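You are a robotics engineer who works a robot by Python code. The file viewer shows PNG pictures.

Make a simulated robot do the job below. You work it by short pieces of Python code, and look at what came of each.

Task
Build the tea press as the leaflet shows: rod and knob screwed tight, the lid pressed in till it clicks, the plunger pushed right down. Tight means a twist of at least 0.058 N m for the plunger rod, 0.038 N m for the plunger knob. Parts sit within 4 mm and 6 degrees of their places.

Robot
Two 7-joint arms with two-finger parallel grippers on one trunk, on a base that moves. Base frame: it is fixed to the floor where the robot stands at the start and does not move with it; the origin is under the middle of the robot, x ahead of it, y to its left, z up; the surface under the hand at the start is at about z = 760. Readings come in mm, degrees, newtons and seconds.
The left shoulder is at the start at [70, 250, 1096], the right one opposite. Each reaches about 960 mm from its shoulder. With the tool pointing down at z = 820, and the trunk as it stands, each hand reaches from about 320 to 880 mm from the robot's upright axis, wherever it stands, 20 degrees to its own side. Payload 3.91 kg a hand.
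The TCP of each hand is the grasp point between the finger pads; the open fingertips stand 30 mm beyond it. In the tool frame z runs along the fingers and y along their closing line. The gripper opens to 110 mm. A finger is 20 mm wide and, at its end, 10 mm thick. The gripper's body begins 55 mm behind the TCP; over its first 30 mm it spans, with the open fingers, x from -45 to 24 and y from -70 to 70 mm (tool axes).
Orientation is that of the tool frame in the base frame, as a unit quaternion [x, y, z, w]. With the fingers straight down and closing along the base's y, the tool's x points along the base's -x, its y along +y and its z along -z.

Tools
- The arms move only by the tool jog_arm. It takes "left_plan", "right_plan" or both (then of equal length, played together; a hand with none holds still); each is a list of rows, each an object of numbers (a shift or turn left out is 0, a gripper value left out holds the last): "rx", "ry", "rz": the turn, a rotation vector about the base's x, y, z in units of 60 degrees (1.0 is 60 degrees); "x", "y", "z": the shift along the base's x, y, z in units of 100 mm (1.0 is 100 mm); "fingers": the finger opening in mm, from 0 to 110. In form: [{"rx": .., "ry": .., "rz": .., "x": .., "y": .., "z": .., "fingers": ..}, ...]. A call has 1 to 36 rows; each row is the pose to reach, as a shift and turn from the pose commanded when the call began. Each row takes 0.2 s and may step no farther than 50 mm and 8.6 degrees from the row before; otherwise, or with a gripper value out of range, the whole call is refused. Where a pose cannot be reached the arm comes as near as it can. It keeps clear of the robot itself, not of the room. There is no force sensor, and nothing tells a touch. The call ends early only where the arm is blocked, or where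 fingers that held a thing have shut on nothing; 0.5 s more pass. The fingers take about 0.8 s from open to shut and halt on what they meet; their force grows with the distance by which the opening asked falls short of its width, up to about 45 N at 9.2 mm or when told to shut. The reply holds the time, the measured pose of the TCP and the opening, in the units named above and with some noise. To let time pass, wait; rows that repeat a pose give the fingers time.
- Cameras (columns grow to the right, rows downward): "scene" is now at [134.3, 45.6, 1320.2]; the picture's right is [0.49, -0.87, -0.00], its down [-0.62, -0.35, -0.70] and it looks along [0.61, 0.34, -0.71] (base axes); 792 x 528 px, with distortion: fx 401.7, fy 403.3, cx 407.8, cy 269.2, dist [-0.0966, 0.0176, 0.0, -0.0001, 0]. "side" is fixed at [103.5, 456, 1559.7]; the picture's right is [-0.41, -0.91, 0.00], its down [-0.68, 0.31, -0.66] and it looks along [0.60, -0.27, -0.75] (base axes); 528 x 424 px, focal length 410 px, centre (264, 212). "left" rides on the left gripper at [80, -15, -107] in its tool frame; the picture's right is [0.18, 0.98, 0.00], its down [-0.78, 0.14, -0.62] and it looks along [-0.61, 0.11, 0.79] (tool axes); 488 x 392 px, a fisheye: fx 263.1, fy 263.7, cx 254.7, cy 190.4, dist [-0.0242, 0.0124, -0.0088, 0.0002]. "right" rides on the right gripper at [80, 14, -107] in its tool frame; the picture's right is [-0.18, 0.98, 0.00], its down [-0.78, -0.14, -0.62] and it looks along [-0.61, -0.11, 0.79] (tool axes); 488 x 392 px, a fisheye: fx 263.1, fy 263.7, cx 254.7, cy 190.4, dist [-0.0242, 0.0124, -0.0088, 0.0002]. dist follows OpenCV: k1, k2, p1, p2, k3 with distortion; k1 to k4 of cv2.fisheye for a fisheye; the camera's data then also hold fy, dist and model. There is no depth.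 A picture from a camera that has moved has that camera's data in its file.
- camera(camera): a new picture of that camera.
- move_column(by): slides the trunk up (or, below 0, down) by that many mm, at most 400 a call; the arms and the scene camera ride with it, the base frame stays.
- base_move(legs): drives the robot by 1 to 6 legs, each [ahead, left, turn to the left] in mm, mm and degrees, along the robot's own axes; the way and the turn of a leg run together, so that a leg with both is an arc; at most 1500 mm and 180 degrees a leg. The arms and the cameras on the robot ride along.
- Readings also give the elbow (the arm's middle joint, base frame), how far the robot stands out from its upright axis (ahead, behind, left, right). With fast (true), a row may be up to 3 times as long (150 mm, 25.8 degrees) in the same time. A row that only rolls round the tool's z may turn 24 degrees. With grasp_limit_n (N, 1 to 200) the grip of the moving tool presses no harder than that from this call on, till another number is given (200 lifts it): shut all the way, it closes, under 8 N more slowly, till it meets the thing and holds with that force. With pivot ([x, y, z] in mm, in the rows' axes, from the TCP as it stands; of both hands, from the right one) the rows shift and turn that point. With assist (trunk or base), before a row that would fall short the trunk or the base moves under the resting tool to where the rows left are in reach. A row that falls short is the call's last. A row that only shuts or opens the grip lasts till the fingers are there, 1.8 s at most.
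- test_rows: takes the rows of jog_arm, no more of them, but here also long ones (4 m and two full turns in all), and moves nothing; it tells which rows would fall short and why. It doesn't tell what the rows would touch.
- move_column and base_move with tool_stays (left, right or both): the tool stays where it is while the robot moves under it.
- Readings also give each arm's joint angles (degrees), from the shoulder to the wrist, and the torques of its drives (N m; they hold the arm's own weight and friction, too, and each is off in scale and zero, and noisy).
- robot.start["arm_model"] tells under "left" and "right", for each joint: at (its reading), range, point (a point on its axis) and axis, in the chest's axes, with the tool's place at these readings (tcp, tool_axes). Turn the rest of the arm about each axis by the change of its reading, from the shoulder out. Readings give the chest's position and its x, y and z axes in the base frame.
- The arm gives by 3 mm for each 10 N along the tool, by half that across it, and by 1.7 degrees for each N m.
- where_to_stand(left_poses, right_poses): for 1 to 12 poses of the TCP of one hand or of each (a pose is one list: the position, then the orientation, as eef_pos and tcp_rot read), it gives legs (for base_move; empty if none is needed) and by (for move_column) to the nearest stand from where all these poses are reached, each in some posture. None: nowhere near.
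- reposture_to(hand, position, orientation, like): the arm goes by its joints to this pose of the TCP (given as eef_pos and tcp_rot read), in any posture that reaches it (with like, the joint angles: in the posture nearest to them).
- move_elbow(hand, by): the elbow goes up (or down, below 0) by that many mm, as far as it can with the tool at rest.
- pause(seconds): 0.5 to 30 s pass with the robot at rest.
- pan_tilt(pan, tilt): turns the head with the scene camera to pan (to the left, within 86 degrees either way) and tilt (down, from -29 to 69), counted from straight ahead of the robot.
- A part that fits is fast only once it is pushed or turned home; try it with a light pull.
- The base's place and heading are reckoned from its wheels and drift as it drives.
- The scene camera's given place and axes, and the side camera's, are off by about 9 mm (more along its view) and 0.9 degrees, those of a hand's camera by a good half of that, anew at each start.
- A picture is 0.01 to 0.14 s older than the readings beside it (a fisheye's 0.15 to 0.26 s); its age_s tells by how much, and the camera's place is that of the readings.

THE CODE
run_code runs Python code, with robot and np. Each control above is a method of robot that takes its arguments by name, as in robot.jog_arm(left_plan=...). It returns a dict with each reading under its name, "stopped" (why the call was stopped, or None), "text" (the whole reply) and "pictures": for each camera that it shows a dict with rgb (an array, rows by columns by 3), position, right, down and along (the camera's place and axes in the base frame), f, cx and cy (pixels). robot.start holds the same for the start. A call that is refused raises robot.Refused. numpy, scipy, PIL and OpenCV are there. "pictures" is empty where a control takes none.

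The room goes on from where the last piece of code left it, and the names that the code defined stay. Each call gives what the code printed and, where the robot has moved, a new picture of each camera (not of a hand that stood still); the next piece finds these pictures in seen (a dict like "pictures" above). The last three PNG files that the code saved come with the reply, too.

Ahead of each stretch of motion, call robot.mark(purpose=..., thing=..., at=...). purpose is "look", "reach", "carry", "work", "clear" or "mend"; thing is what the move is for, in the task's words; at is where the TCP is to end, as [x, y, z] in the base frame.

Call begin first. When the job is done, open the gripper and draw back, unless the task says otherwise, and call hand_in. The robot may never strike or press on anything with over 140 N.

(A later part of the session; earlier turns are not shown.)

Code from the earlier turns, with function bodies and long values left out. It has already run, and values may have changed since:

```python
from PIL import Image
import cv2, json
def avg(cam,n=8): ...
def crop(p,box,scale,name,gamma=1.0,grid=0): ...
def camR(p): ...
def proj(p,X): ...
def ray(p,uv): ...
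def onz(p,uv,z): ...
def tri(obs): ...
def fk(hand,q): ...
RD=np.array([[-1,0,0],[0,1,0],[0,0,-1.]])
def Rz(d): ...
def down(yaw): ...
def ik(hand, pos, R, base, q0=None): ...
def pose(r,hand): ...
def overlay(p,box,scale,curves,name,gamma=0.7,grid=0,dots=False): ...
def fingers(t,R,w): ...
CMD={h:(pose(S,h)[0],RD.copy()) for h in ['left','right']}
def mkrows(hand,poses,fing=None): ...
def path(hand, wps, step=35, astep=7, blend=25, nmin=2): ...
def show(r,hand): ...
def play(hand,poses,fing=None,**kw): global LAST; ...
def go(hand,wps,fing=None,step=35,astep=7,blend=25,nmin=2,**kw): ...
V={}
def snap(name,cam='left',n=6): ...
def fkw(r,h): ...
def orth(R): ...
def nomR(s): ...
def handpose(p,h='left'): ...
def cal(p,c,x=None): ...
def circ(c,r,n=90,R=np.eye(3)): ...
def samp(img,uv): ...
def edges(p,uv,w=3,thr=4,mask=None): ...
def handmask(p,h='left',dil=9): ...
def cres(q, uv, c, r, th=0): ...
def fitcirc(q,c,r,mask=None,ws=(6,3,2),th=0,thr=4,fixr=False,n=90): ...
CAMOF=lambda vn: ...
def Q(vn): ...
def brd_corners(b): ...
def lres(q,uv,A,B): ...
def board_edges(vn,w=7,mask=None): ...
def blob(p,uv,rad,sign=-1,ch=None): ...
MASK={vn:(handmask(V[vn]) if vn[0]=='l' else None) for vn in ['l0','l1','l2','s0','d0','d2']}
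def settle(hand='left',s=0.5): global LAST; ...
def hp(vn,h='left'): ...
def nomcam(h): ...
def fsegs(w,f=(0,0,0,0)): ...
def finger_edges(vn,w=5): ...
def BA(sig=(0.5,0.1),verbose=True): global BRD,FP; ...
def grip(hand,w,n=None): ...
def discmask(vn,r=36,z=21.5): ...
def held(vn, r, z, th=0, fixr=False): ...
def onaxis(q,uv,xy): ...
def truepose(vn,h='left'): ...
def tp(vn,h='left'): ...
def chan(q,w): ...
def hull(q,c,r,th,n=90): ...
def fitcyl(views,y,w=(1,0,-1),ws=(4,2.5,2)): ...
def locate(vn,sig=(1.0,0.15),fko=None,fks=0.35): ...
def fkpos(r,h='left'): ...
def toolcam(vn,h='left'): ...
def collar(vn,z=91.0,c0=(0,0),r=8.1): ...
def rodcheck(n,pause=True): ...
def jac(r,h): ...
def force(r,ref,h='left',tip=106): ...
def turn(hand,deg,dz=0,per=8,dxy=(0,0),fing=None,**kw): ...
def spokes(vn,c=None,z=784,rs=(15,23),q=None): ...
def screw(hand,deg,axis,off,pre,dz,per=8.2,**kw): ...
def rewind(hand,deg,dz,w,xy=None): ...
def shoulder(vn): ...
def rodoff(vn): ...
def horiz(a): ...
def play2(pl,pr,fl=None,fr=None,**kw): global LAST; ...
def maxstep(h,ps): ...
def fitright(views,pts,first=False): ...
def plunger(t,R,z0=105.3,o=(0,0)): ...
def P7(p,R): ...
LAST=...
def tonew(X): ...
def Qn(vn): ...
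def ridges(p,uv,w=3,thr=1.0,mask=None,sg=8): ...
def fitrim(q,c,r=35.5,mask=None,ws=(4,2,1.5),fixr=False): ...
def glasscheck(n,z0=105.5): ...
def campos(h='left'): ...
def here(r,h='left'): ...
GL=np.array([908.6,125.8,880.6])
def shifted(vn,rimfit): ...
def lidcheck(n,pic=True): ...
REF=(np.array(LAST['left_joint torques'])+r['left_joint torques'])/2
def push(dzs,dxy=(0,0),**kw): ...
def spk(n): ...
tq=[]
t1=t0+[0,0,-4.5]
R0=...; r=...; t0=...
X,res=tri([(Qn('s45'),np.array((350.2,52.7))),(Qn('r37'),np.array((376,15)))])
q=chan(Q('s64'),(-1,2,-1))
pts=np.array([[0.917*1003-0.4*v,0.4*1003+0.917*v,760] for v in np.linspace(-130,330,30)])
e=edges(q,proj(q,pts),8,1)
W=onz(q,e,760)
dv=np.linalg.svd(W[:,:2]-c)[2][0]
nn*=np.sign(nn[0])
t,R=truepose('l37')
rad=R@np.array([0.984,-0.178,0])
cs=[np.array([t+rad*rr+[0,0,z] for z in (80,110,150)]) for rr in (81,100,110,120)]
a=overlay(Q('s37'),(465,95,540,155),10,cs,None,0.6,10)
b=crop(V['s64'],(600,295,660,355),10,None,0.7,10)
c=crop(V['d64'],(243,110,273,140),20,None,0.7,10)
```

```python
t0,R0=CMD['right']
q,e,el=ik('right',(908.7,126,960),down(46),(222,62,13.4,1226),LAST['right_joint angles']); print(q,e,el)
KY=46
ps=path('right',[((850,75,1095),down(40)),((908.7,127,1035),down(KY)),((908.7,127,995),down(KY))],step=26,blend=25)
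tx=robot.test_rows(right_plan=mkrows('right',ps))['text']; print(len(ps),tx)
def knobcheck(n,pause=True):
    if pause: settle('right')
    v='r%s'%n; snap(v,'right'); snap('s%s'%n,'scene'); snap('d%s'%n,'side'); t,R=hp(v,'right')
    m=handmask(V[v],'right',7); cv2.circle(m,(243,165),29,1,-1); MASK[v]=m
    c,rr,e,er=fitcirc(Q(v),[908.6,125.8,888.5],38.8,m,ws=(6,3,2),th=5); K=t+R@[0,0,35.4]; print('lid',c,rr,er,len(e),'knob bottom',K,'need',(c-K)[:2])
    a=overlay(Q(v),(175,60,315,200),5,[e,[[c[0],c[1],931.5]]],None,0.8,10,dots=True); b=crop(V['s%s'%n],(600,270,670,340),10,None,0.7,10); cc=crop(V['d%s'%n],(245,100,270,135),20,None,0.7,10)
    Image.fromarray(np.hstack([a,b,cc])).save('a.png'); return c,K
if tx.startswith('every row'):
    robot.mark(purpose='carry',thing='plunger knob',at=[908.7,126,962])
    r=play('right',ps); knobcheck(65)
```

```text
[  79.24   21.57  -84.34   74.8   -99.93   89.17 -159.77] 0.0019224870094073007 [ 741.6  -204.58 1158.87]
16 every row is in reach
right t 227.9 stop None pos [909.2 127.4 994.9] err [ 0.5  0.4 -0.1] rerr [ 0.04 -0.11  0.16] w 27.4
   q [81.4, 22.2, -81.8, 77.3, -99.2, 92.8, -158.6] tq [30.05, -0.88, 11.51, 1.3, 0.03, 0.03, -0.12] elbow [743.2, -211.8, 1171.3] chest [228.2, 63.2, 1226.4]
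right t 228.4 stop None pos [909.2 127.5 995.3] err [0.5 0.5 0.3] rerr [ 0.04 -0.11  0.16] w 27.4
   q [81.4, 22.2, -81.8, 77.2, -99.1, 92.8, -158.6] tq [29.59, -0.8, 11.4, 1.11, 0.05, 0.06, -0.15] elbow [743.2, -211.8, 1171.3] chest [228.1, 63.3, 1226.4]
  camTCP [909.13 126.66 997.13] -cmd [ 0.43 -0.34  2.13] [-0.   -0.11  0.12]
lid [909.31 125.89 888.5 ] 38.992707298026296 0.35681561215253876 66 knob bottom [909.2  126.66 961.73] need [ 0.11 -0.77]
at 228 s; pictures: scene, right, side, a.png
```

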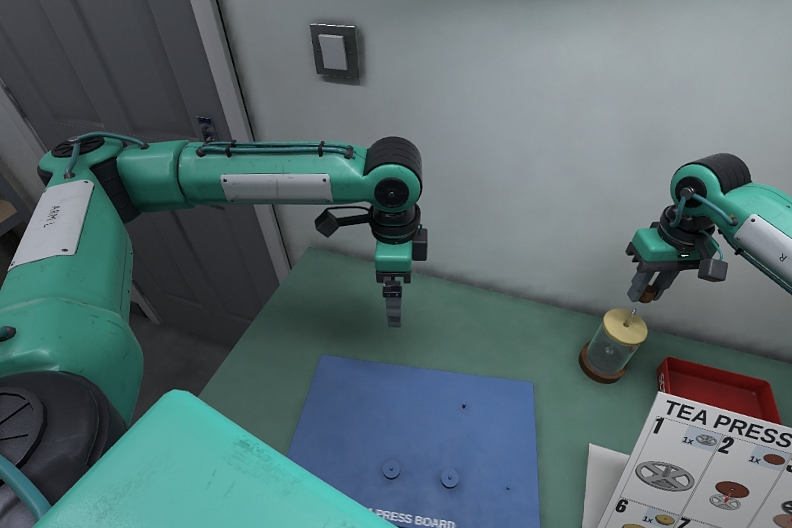

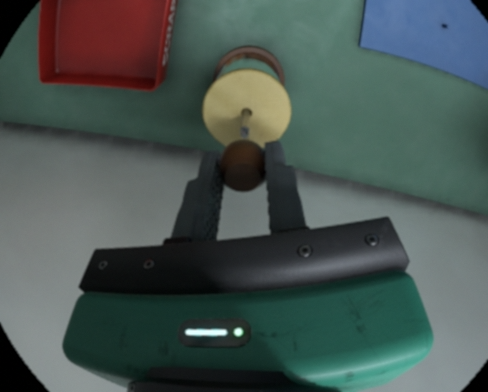

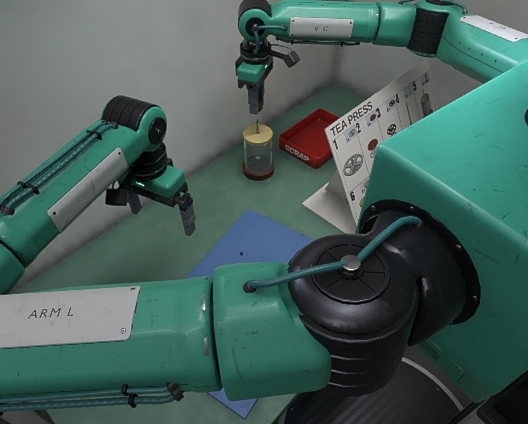

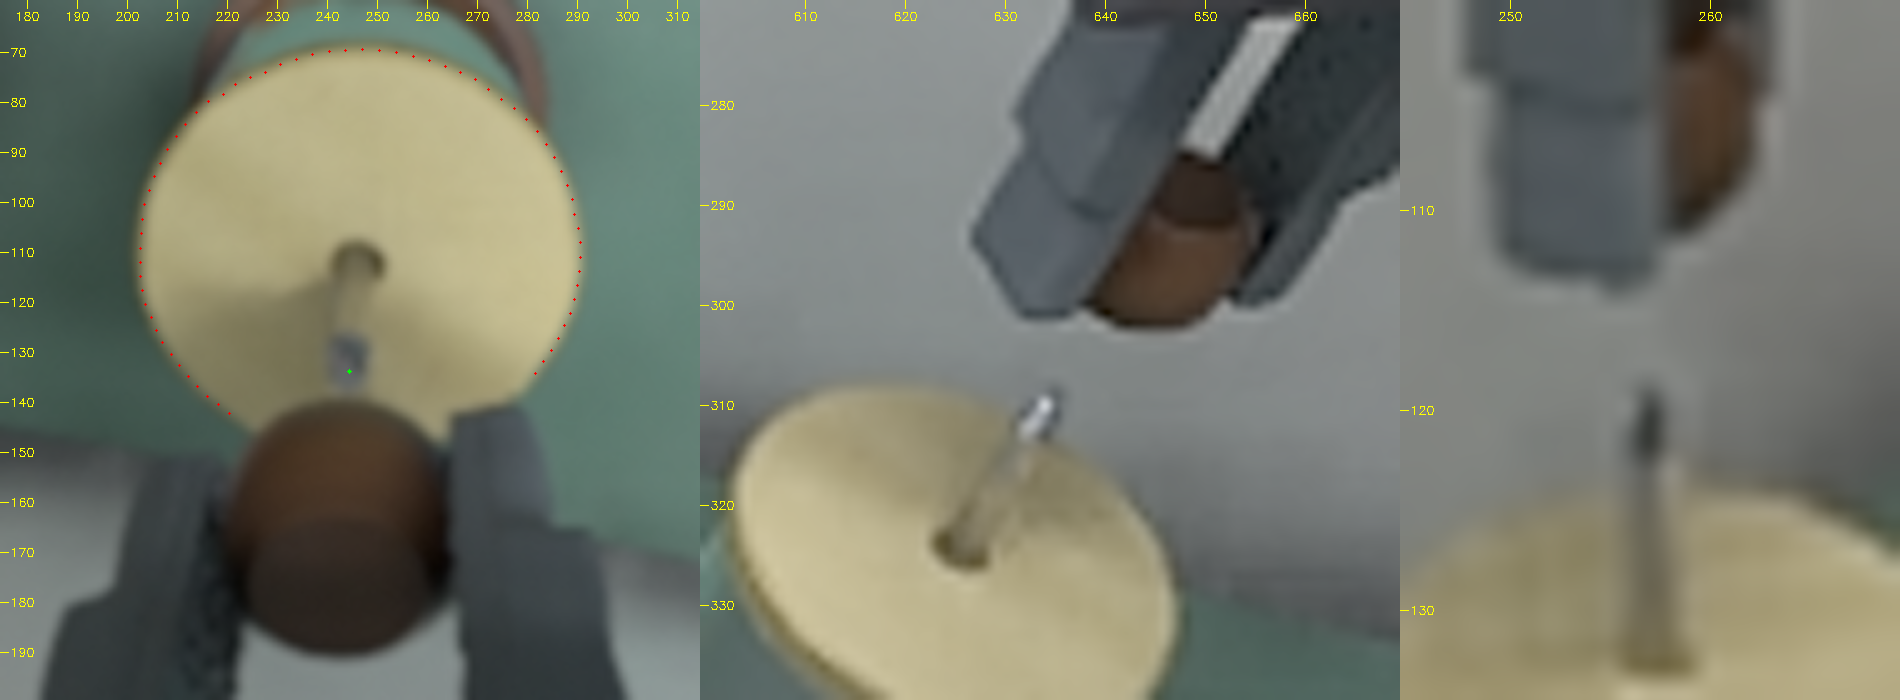

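```python
q=toolcam('r65','right'); c,rr,e,er=fitcirc(q,[0,0,-10.7],10,None,ws=(3,2),thr=1.5,n=50); ko=RD@c; print('knob top in tool',ko,rr,er)
t,R=truepose('r65','right'); tipr=onz(Q('r65'),(244.3,135),931.5)[0]; K=t+R@[ko[0],ko[1],35.4]; print('tip',tipr,'need (hand)',(tipr-K)[:2])
a=onz(Q('s65'),(648.8,288.2),t[2]-10.7)[0]; b=onz(Q('s65'),(634.5,309.1),931.5)[0]; print('need (scene)',(b-a)[:2])
need=(tipr-K)[:2]*0.6+0.4*np.array([(tipr-K)[0],(b-a)[1]]); print(need)
t0,R0=CMD['right']
r=go('right',[(t0+[need[0]*.8,need[1]*.8,-26],R0)],None,step=8); REFR=np.array(r['right_joint torques'])
knobcheck(66); REFR=(REFR+LAST['right_joint torques'])/2
```

```text
knob top in tool [-0.45 -0.28 10.7 ] 10.123228695353456 0.3458219523593652
tip [910.21 126.37 931.5 ] need (hand) [ 0.5  -0.42]
need (scene) [0.25 1.76]
[0.5  0.46]
right t 229.7 stop None pos [908.4 127.9 968.4] err [-0.7   0.54 -0.6 ] rerr [ 0.04 -0.11  0.16] w 27.4
   q [79.5, 22.2, -82.8, 76.8, -100.5, 90.6, -158.8] tq [28.98, -0.91, 11.27, 1.34, -0.05, 0.0, -0.15] elbow [745.1, -209.9, 1160.4] chest [228.1, 63.3, 1226.4]
right t 230.2 stop None pos [908.2 128.  968.3] err [-0.9   0.64 -0.7 ] rerr [ 0.04 -0.11  0.16] w 27.4
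   q [79.5, 22.2, -82.8, 76.8, -100.5, 90.6, -158.8] tq [29.4, -1.07, 11.32, 1.52, 0.04, 0.11, -0.13] elbow [745.1, -209.9, 1160.4] chest [228.1, 63.3, 1226.4]
  camTCP [907.76 125.3  968.6 ] -cmd [-1.34 -2.06 -0.4 ] [-0.05 -0.03  0.14]
lid [908.7  125.12 888.5 ] 39.148850925520065 0.3281729672015529 59 knob bottom [907.78 125.28 933.2 ] need [ 0.92 -0.16]
at 230 s; pictures: scene, right, side, a.png
```

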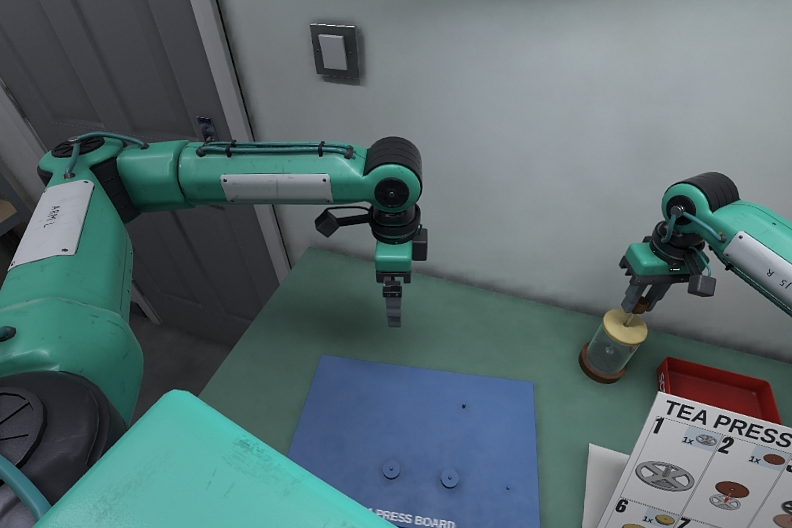

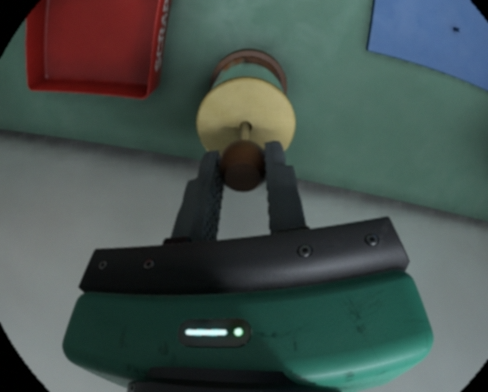

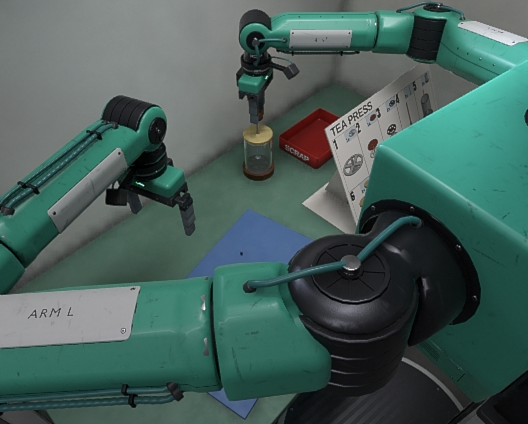

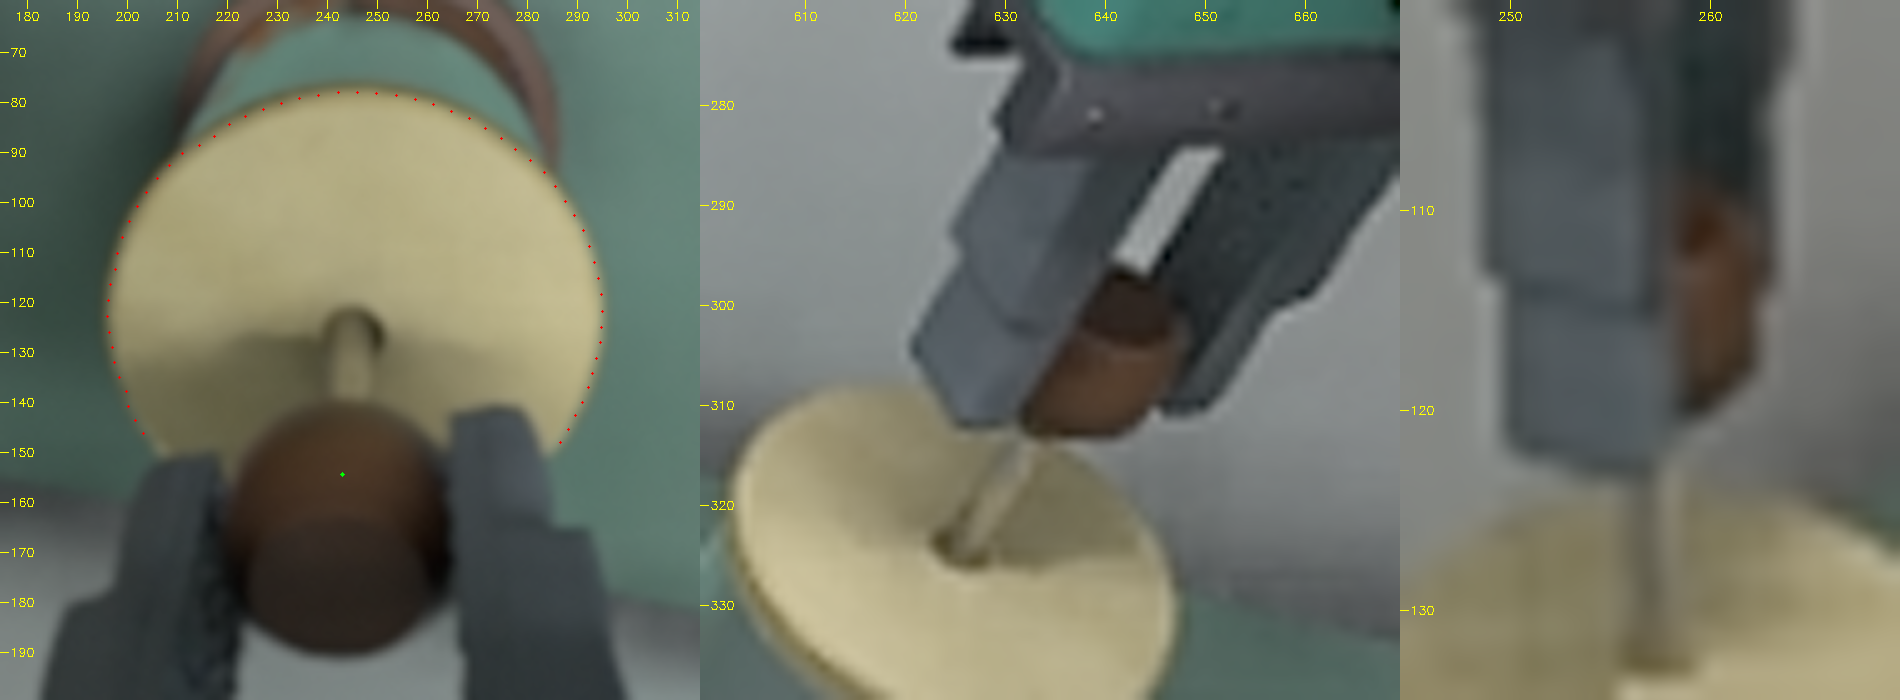

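```python
def pushr(dzs,dxy=(0,0),**kw):
    t0,R0=CMD['right']; r=play('right',[(t0+[dxy[0],dxy[1],dz],R0) for dz in dzs],**kw); return stat(r)
def stat(r):
    F=force(r,REFR,'right',tip=30); p=here(r,'right'); print('   ==> cmd z',CMD['right'][0][2].round(1),'pos',p,'fk',fkpos(r,'right'),'F',F); return F,p
F,p=pushr((0,-1.5,-3.5,-5),(1.0,0.2))
for i in range(3):
    if F[2]>3: break
    F,p=pushr((-1.2,-2.4))
knobcheck(67); stat(LAST)
```

```text
right t 231.3 stop None pos [909.8 128.3 963. ] err [-0.3   0.74 -1.  ] rerr [-0.11 -0.04  0.16] w 27.4
   q [79.2, 21.9, -83.0, 76.3, -100.7, 90.2, -159.0] tq [29.21, -1.13, 11.31, 1.43, -0.11, -0.13, -0.13] elbow [743.9, -208.8, 1157.5] chest [228.0, 63.2, 1226.3]
   ==> cmd z 964.0 pos [909.2  127.68 963.59] fk [905.36 126.19 967.36] F [-0.73 -0.61  0.39]
right t 232.0 stop None pos [909.4 128.7 963. ] err [-0.7   1.14  1.4 ] rerr [-0.04  0.11  0.16] w 27.4
   q [79.0, 21.9, -83.0, 76.1, -100.6, 90.1, -159.2] tq [27.05, -0.38, 10.38, 0.42, -0.38, -0.25, -0.18] elbow [741.2, -206.8, 1157.6] chest [228.5, 64.1, 1227.2]
   ==> cmd z 961.6 pos [909.12 127.8  962.78] fk [906.02 126.65 966.24] F [-2.18 -0.57  4.  ]
right t 232.5 stop None pos [909.6 128.6 963. ] err [-0.5   1.04  1.4 ] rerr [-0.04  0.11  0.16] w 27.4
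   q [79.0, 21.9, -83.0, 76.0, -100.6, 90.1, -159.3] tq [27.56, -0.61, 10.17, 0.69, -0.45, -0.21, -0.16] elbow [741.2, -206.8, 1157.6] chest [228.3, 64.1, 1227.2]
  camTCP [909.08 126.83 962.52] -cmd [-1.02 -0.73  0.92] [0.08 0.12 0.14]
lid [909.24 126.3  888.5 ] 39.11647463387821 0.3372932508205765 59 knob bottom [909.   126.88 927.13] need [ 0.24 -0.58]
   ==> cmd z 961.6 pos [909.34 127.72 962.76] fk [906.39 126.31 966.19] F [-2.26 -0.39  3.77]
at 233 s; pictures: scene, right, side, a.png
```

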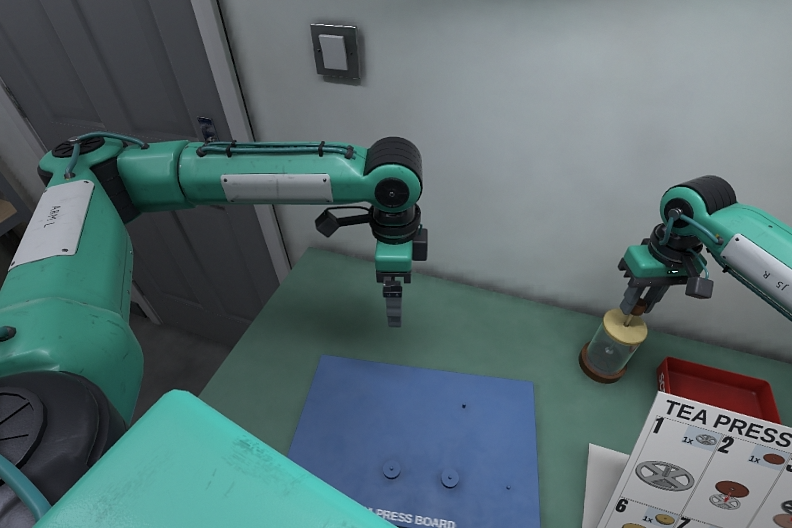

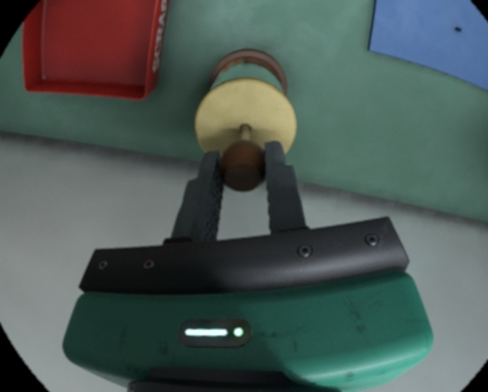

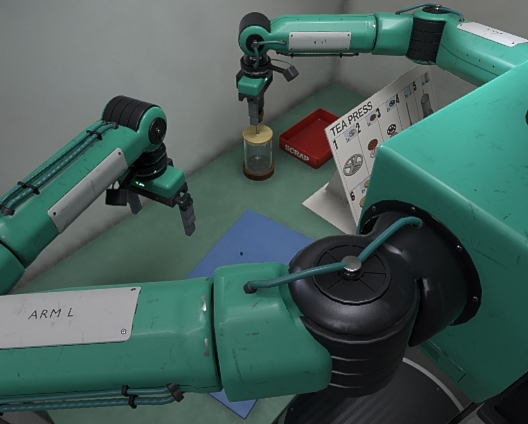

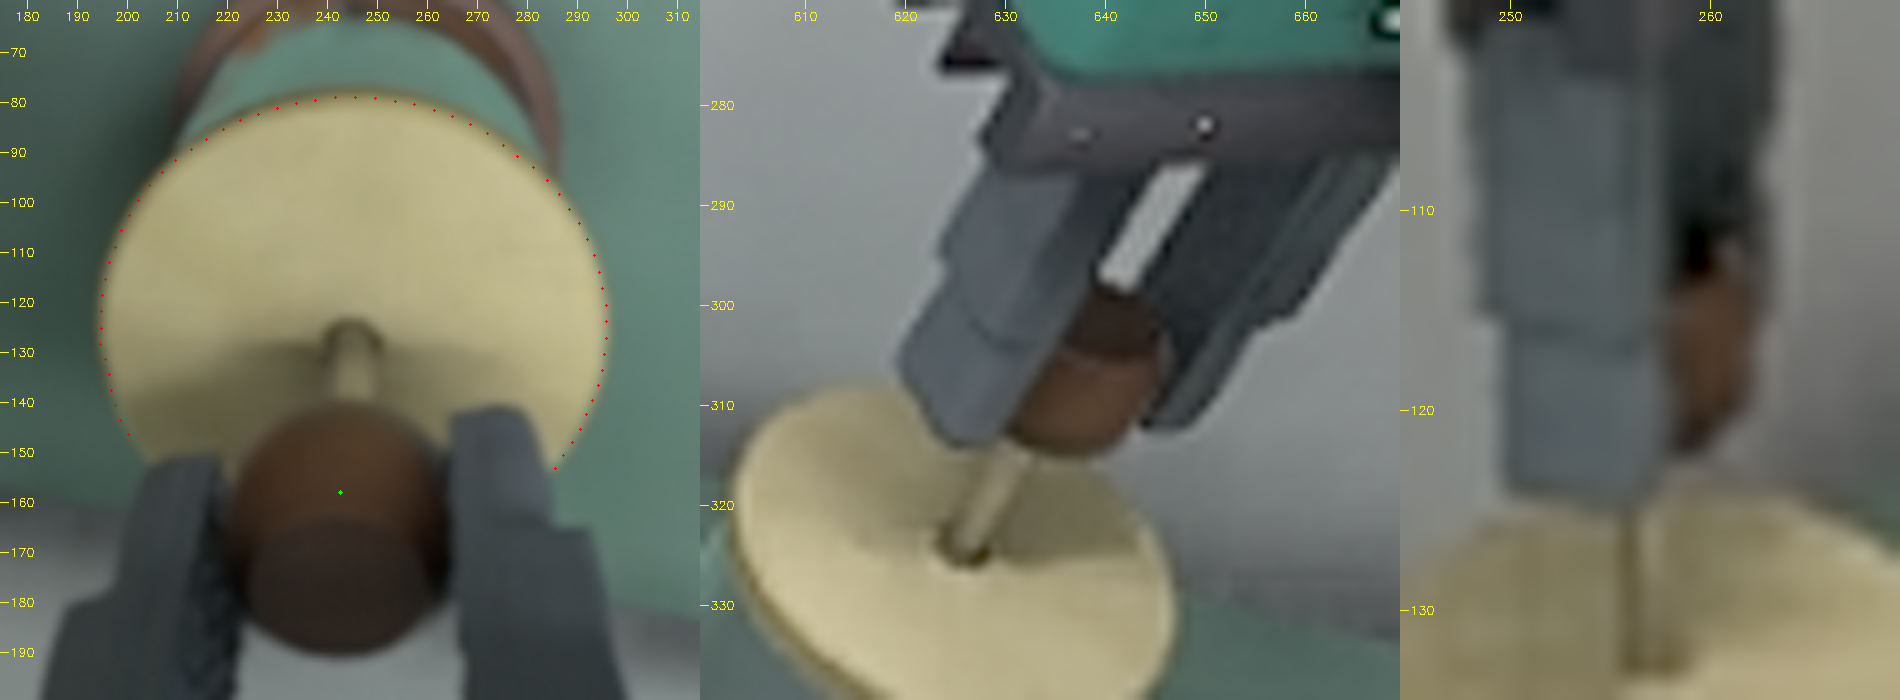

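```python
robot.mark(purpose='work',thing='plunger knob',at=[909,126.5,958])
AX=np.array([909.8,127.1])
def rollr(deg,dz,per=15,**kw):
    t0,R0=CMD['right']; t1=np.r_[AX,t0[2]+dz]; n=int(np.ceil((abs(deg)-6)/per))
    ps=[(t1,Rz(-6)@R0)]+[(t1,Rz(-6+(deg+6)*k/n)@R0) for k in range(1,n+1)]
    return stat(play('right',ps,**kw))
print(spk('67'),robot.test_rows(right_plan=[dict(rz=-k*20/60) for k in range(1,17)])['text'])
F,p=rollr(-150,-2.2); print(spk('68'))
if LAST['stopped'] is None:
    F,p=rollr(-172,-0.6); print(spk('69'))
knobcheck(69); stat(LAST)
```

```text
(np.float64(40.3), np.float64(0.008)) every row is in reach
right t 235.2 stop None pos [909.1 128.4 962.8] err [-0.7  1.3  3.4] rerr [-0.17  0.59  0.19] w 27.4
   q [74.2, 20.8, -74.9, 75.7, -106.5, 95.3, -10.5] tq [25.58, -1.03, 9.64, 1.98, -0.06, -0.49, -0.14] elbow [737.1, -200.0, 1128.1] chest [228.3, 63.7, 1227.2]
   ==> cmd z 959.4 pos [909.1  128.21 962.78] fk [906.22 126.48 966.75] F [-1.1  -2.1   5.99]
(np.float64(38.9), np.float64(0.009))
right t 238.1 stop None pos [909.  128.8 960.6] err [-0.8  1.7  1.8] rerr [ 0.32 -0.02  0.32] w 27.4
   q [63.3, 16.5, -56.3, 76.1, -122.1, 105.6, 156.3] tq [25.16, -0.22, 8.68, 2.93, -0.41, -0.2, -0.11] elbow [714.4, -178.6, 1062.9] chest [228.2, 64.2, 1227.2]
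   ==> cmd z 958.8 pos [908.58 128.55 960.86] fk [906.15 126.38 964.91] F [-1.55 -0.51  6.38]
(np.float64(36.2), np.float64(0.008))
right t 238.6 stop None pos [909.1 128.8 960.6] err [-0.7  1.7  1.8] rerr [ 0.32 -0.02  0.32] w 27.4
   q [63.3, 16.5, -56.3, 76.1, -122.1, 105.6, 156.4] tq [25.56, -0.33, 8.15, 3.05, -0.35, -0.13, -0.15] elbow [714.4, -178.6, 1062.9] chest [228.1, 64.2, 1227.2]
  camTCP [908.21 128.4  961.12] -cmd [-1.59  1.3   2.32] [ 0.29 -0.08  0.29]
lid [908.02 130.04 888.5 ] 39.03704194996381 0.3585720052657758 58 knob bottom [908.26 128.58 925.72] need [-0.25  1.46]
   ==> cmd z 958.8 pos [908.66 128.6  960.86] fk [906.05 126.38 964.91] F [-1.12 -0.4   6.44]
at 239 s; pictures: scene, right, side, a.png
```

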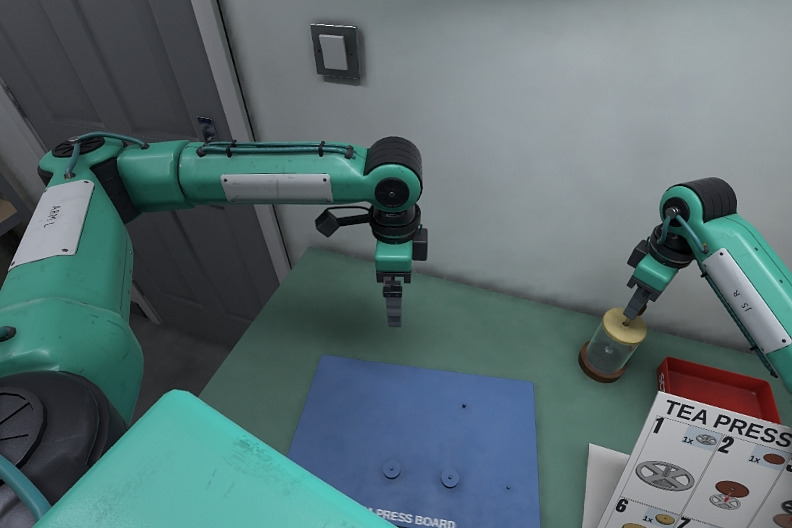

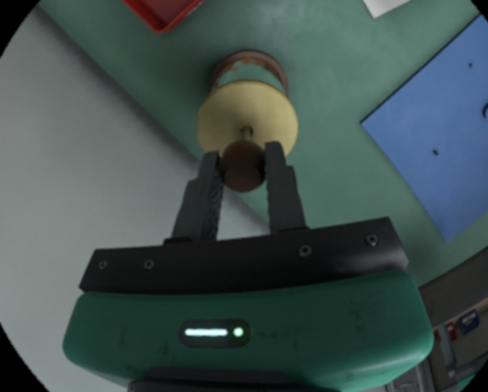

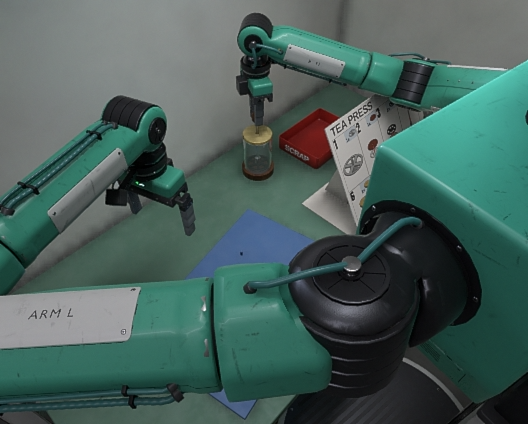

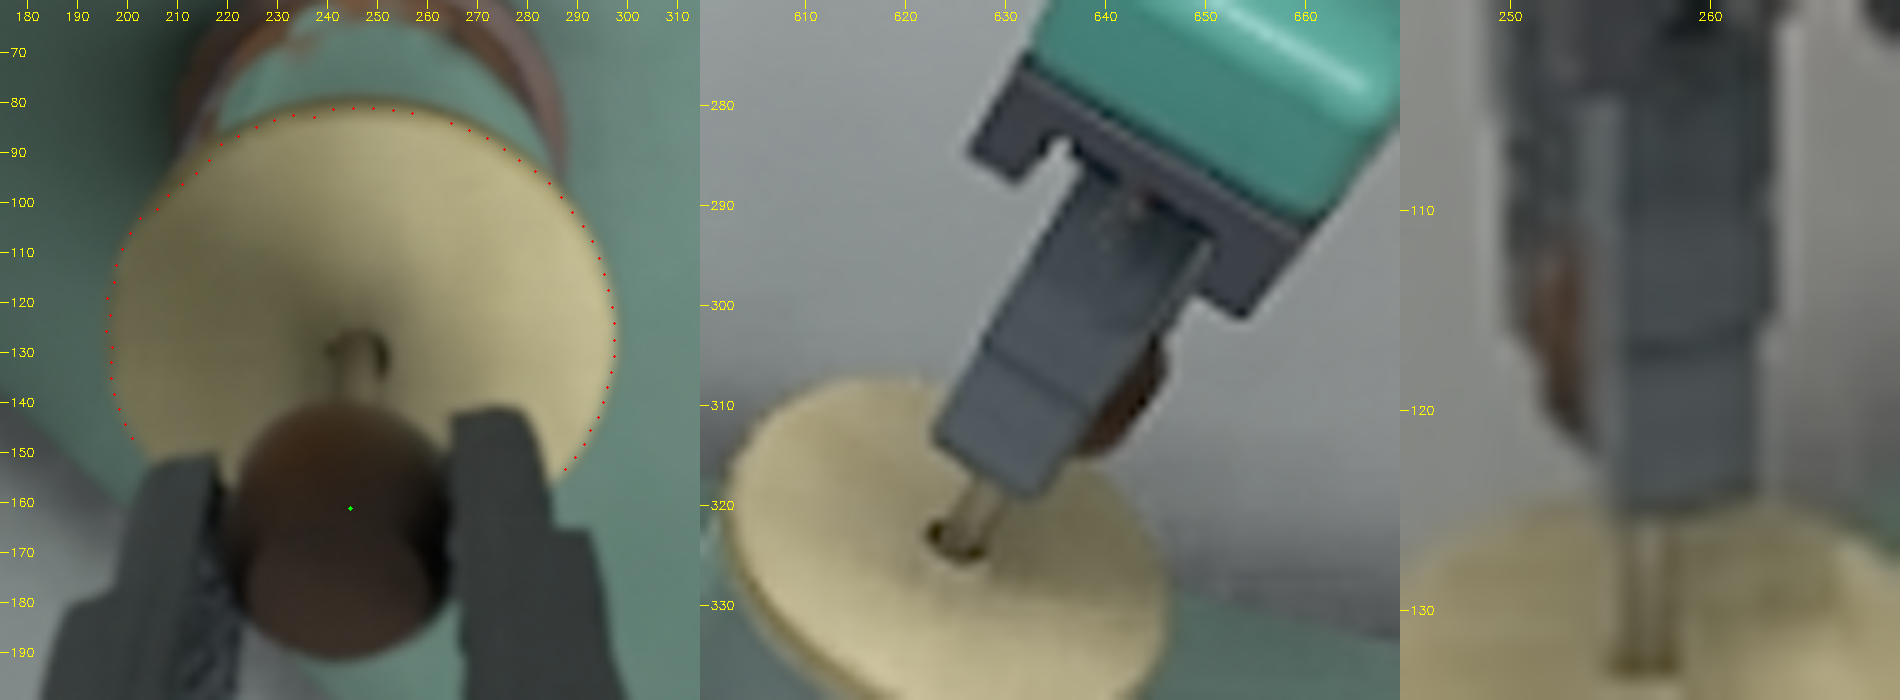

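```python
robot.mark(purpose='work',thing='plunger knob',at=[909,127,961])
t0,R0=CMD['right']
r=play('right',[(t0+[0,0,2.0],R0)])
r=grip('right',44,200)
t0,R0=CMD['right']
r=play('right',[(t0,Rz(22*k)@R0) for k in range(1,6)])
print(r['right_elbow'],r['right_joint angles'],r['chest position'])
```

```text
right t 239.0 stop None pos [909.  128.7 960.7] err [-0.8  1.6 -0.1] rerr [ 0.32 -0.02  0.32] w 27.4
   q [63.3, 16.6, -56.2, 76.3, -122.1, 105.6, 156.4] tq [27.76, 0.36, 9.41, 3.95, -0.19, 0.17, -0.11] elbow [716.7, -179.3, 1061.5] chest [228.6, 64.4, 1227.1]
right t 239.7 stop None pos [908.4 127.5 960.5] err [-1.4  0.4 -0.3] rerr [ 0.15 -0.17 -0.  ] w 44.0
   q [63.4, 16.5, -56.3, 76.3, -122.2, 105.8, 156.8] tq [28.07, -0.7, 9.92, 4.81, 0.02, 0.11, -0.16] elbow [715.4, -183.4, 1062.1] chest [227.5, 64.4, 1225.6]
right t 241.2 stop None pos [908.1 128.9 960.3] err [-1.7  1.8 -0.5] rerr [-0.16  0.33  0.25] w 44.0
   q [70.5, 19.9, -69.1, 76.1, -111.3, 98.6, 50.4] tq [29.33, -0.23, 10.83, 3.0, -0.1, 0.03, -0.11] elbow [729.9, -195.3, 1106.5] chest [227.6, 64.4, 1225.2]
[729.9, -195.3, 1106.5] [70.5, 19.9, -69.1, 76.1, -111.3, 98.6, 50.4] [227.6, 64.4, 1225.2]
at 241 s; pictures: scene, right, side
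```

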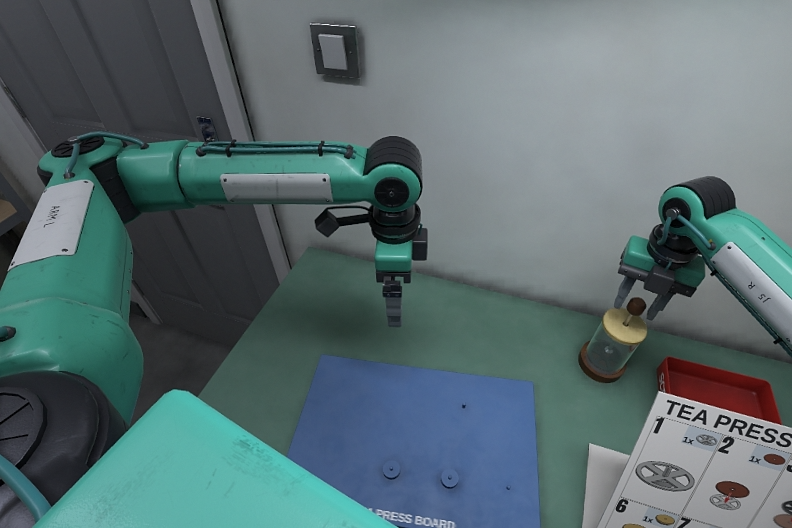

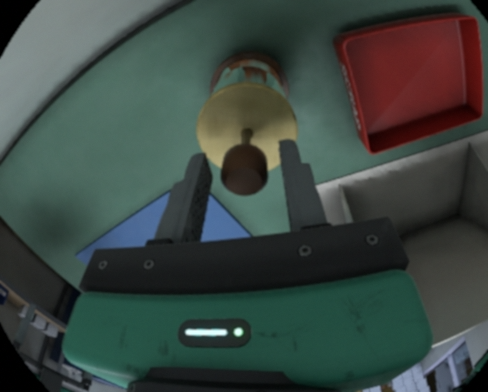

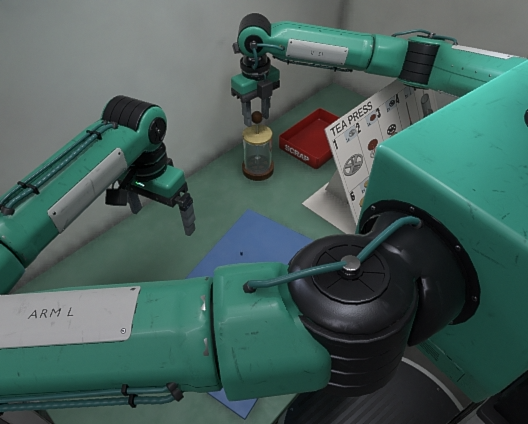

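```python
t0,R0=CMD['right']
r=play('right',[(t0,Rz(21*k)@R0) for k in range(1,11)])
print(r['right_elbow'],r['right_joint angles'],r['chest position'])
print(spk('70'))
```

```text
right t 243.7 stop None pos [910.1 127.4 961.7] err [0.3 0.3 0.9] rerr [-0.17 -0.19  0.05] w 44.0
   q [79.5, 22.0, -84.0, 76.2, -100.4, 89.4, -156.9] tq [29.58, -1.15, 11.2, 1.04, 0.09, 0.15, -0.12] elbow [742.9, -207.5, 1160.4] chest [227.6, 64.3, 1225.6]
[742.9, -207.5, 1160.4] [79.5, 22.0, -84.0, 76.2, -100.4, 89.4, -156.9] [227.6, 64.3, 1225.6]
(np.float64(36.9), np.float64(0.008))
at 244 s; pictures: scene, right, side
```

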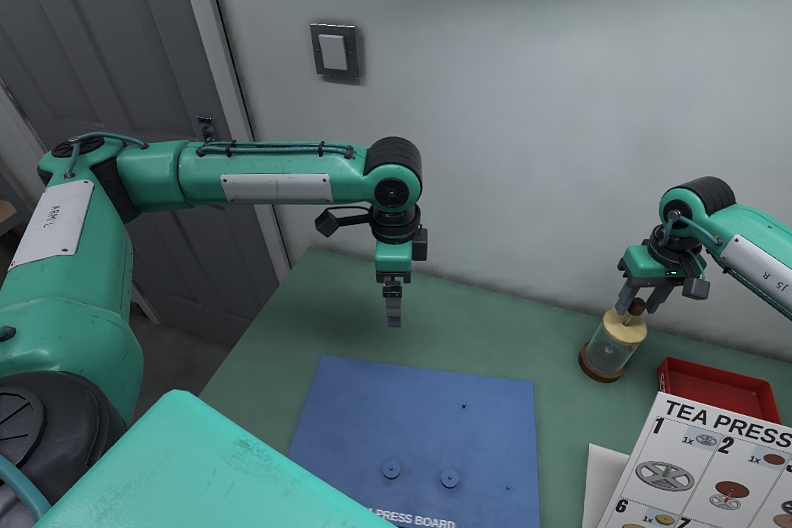

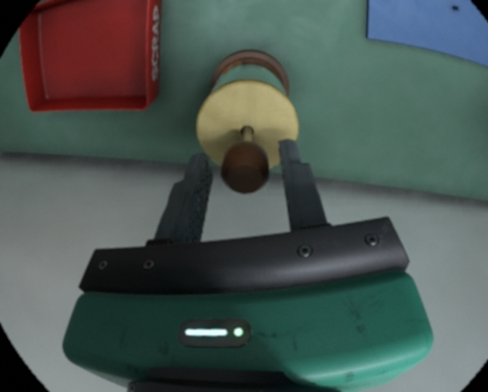

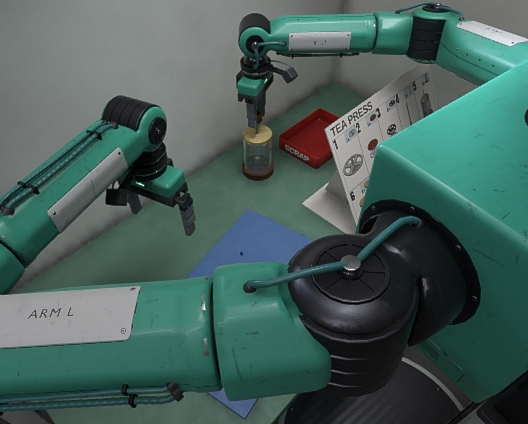

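```python
r=robot.move_elbow(hand='right',by=65); LAST=r; show(r,'right'); print(r['text'][:300])
REFR=r
c,K=knobcheck(71,pause=False)
```

```text
right t 244.8 stop None pos [909.6 127.  961.7] err [-0.2 -0.1  0.9] rerr [-0.23 -0.34  0.05] w 44.0
   q [89.8, 21.6, -100.5, 76.4, -88.1, 79.6, -156.1] tq [29.37, -1.2, 11.75, -0.89, -0.09, 0.15, -0.19] elbow [749.8, -202.3, 1221.7] chest [229.0, 63.6, 1223.7]
time: 244.8
left_eef_pos: [641.8, 431.7, 1003.0]
left_tcp_rot: [0.422, 0.907, -0.002, 0.0]
left_gripper_width: 109.6
left_joint angles: [83.2, 58.6, -86.7, 120.6, 85.7, -89.5, -1.4]
left_joint torques: [16.6, 0.8, 7.72, 3.36, -0.12, -0.18, 0.1]
left_elbow: [375.4, 697.4, 1197.7]
right_eef_pos: [909.
  camTCP [908.97 126.83 961.03] -cmd [-0.83 -0.27  0.23] [-0.17 -0.14  0.04]
lid [909.75 128.16 888.5 ] 39.35411726144785 0.24988930527862557 53 knob bottom [909.06 126.72 925.63] need [0.69 1.44]
at 245 s; pictures: scene, side, a.png
```

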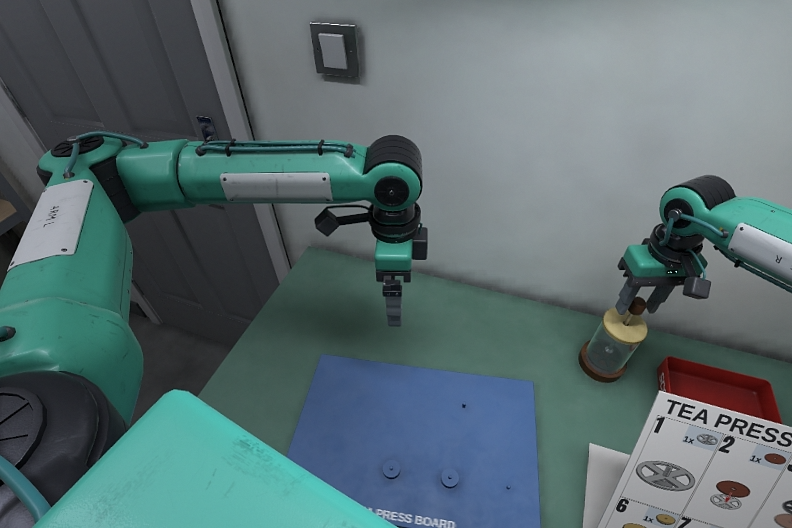

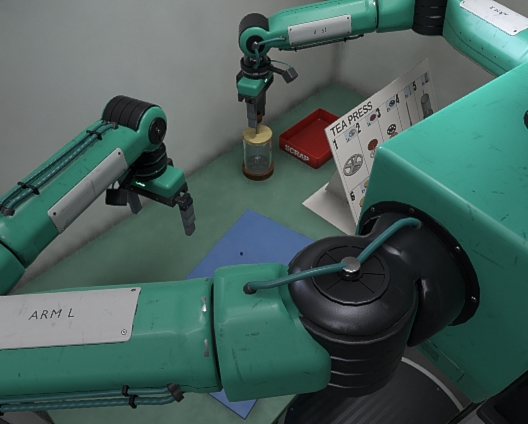

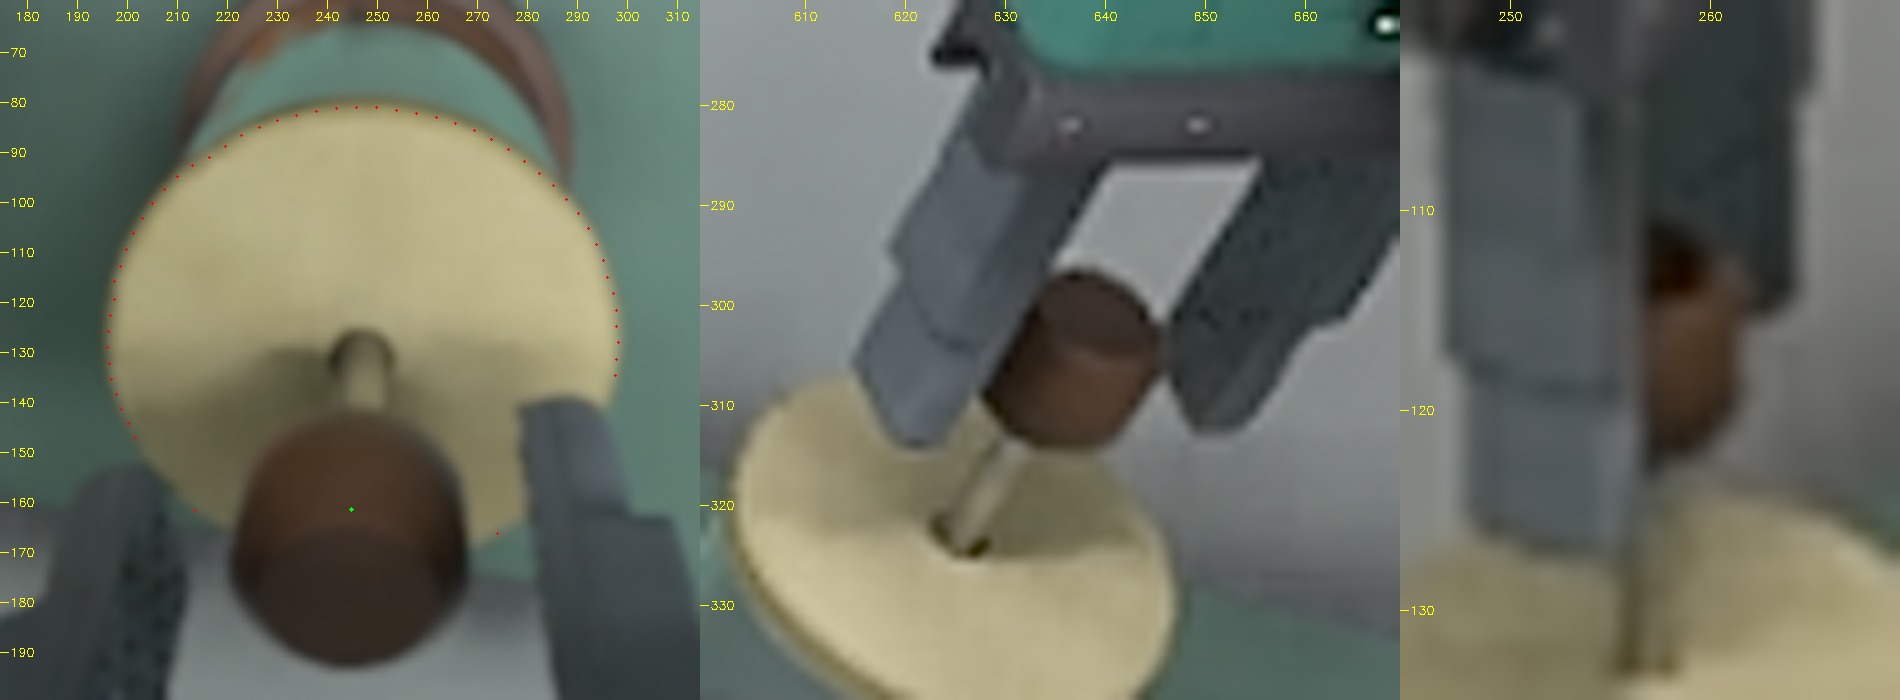

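```python
AX=np.array([910.3,127.6])
robot.mark(purpose='work',thing='plunger knob',at=[909,128,959])
r=grip('right',0,200); stat(r)
rollr(-155,-2.6)
print(LAST['right_elbow'],spk('72'))
```

```text
right t 245.4 stop None pos [909.9 127.7 960.5] err [ 0.1  0.6 -0.3] rerr [-0.17 -0.19  0.05] w 26.9
   q [89.8, 21.6, -100.5, 76.3, -88.1, 79.7, -156.1] tq [29.99, -0.38, 10.94, -0.17, -0.04, 0.06, -0.11] elbow [747.8, -203.7, 1219.2] chest [229.1, 63.7, 1223.6]
Traceback (most recent call last):
  File "code85", line 4, in <module>
    r=grip('right',0,200); stat(r)
                           ~~~~^^^
  File "code79", line 5, in stat
    F=force(r,REFR,'right',tip=30); p=here(r,'right'); print('   ==> cmd z',CMD['right'][0][2].round(1),'pos',p,'fk',fkpos(r,'right'),'F',F); return F,p
  File "code34", line 9, in force
    w=1/np.array([.5,.4,.3,.35,.07,.06,.07]); dt=np.array(r[h+'_joint torques'])-ref
                                                 ~~~~~~~~~~~~~~~~~~~~~~~~~~~~~~~^~~~
TypeError: unsupported operand type(s) for -: 'float' and 'dict'
at 245 s; pictures: scene, right, side
```

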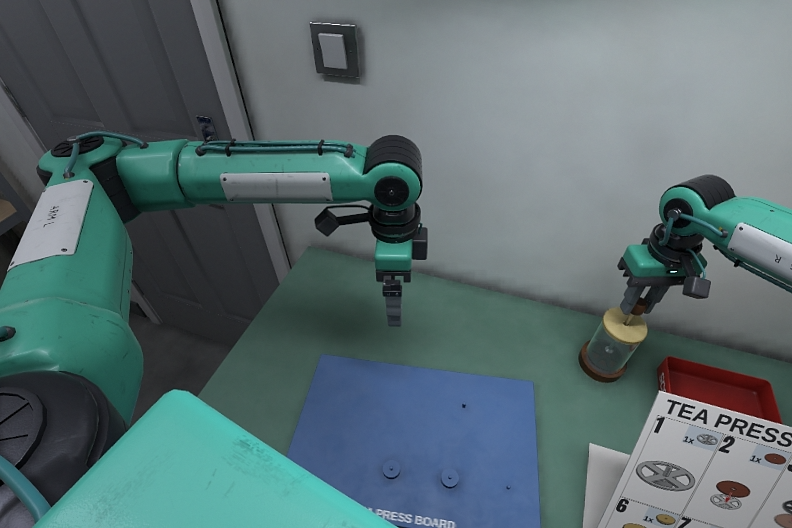

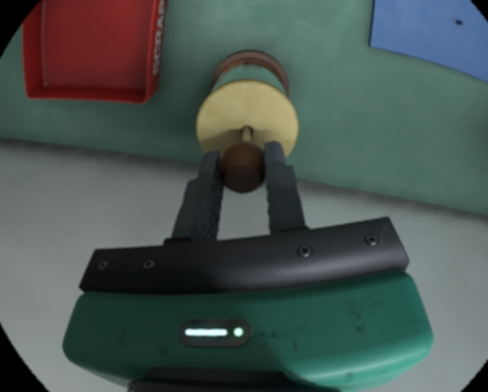

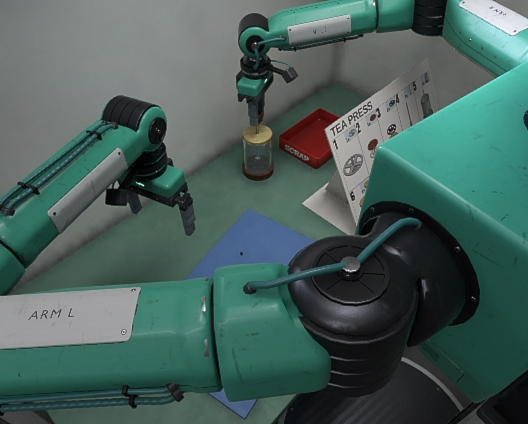

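```python
REFR=(np.array(REFR['right_joint torques'])+np.array(LAST['right_joint torques']))/2
rollr(-155,-2.6)
print(LAST['right_elbow'],spk('72'))
```

```text
right t 248.1 stop None pos [909.4 127.7 958.9] err [-0.9  0.1  0.7] rerr [-0.17  0.44 -0.03] w 26.8
   q [91.0, 21.2, -103.0, 75.8, -85.8, 78.2, -1.5] tq [27.15, -1.07, 10.5, -0.82, 0.04, -0.29, -0.19] elbow [749.3, -202.5, 1227.6] chest [228.7, 64.6, 1224.7]
   ==> cmd z 958.2 pos [908.87 127.36 959.76] fk [906.3  126.34 961.94] F [-0.47 -1.66  4.1 ]
[749.3, -202.5, 1227.6] (np.float64(34.2), np.float64(0.01))
at 248 s; pictures: scene, right, side
```

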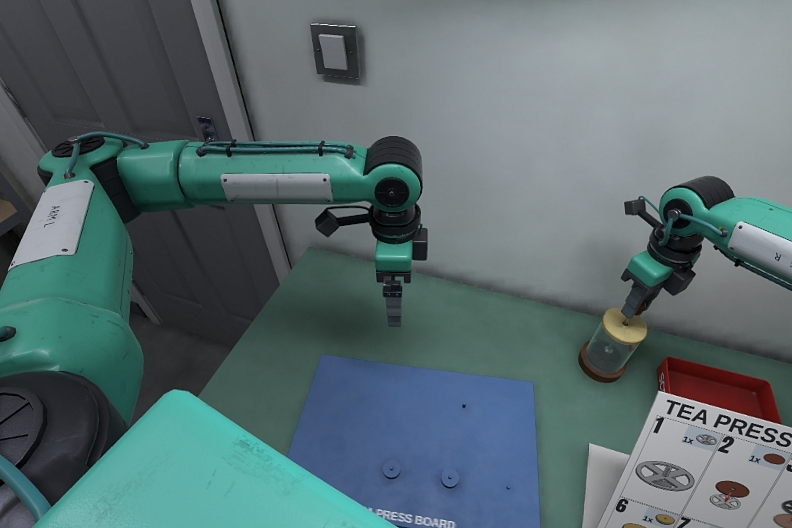

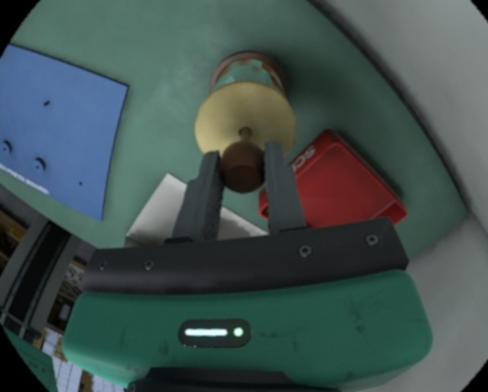

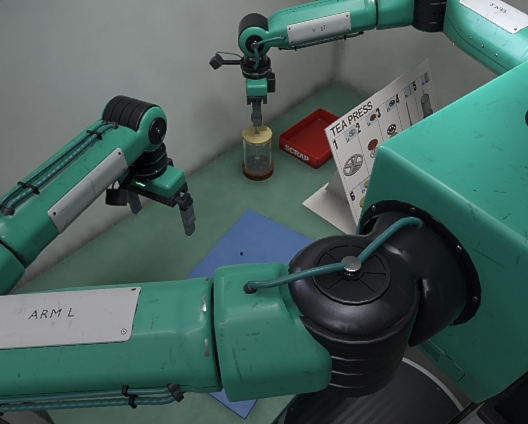

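```python
rollr(-155,-0.9)
print(LAST['right_elbow'],spk('73'))
```

```text
right t 250.8 stop None pos [909.6 128.6 959.2] err [-0.7  1.   1.9] rerr [ 0.25 -0.07 -0.11] w 26.8
   q [92.9, 20.7, -106.6, 76.0, -83.6, 75.2, 153.6] tq [26.85, 0.03, 8.73, -1.78, -0.49, 0.22, -0.16] elbow [751.1, -198.4, 1240.7] chest [228.2, 62.8, 1227.8]
   ==> cmd z 957.3 pos [908.47 128.6  959.88] fk [906.12 126.09 962.36] F [-1.84  1.25  5.74]
[751.1, -198.4, 1240.7] (np.float64(28.3), np.float64(0.008))
at 251 s; pictures: scene, right, side
```

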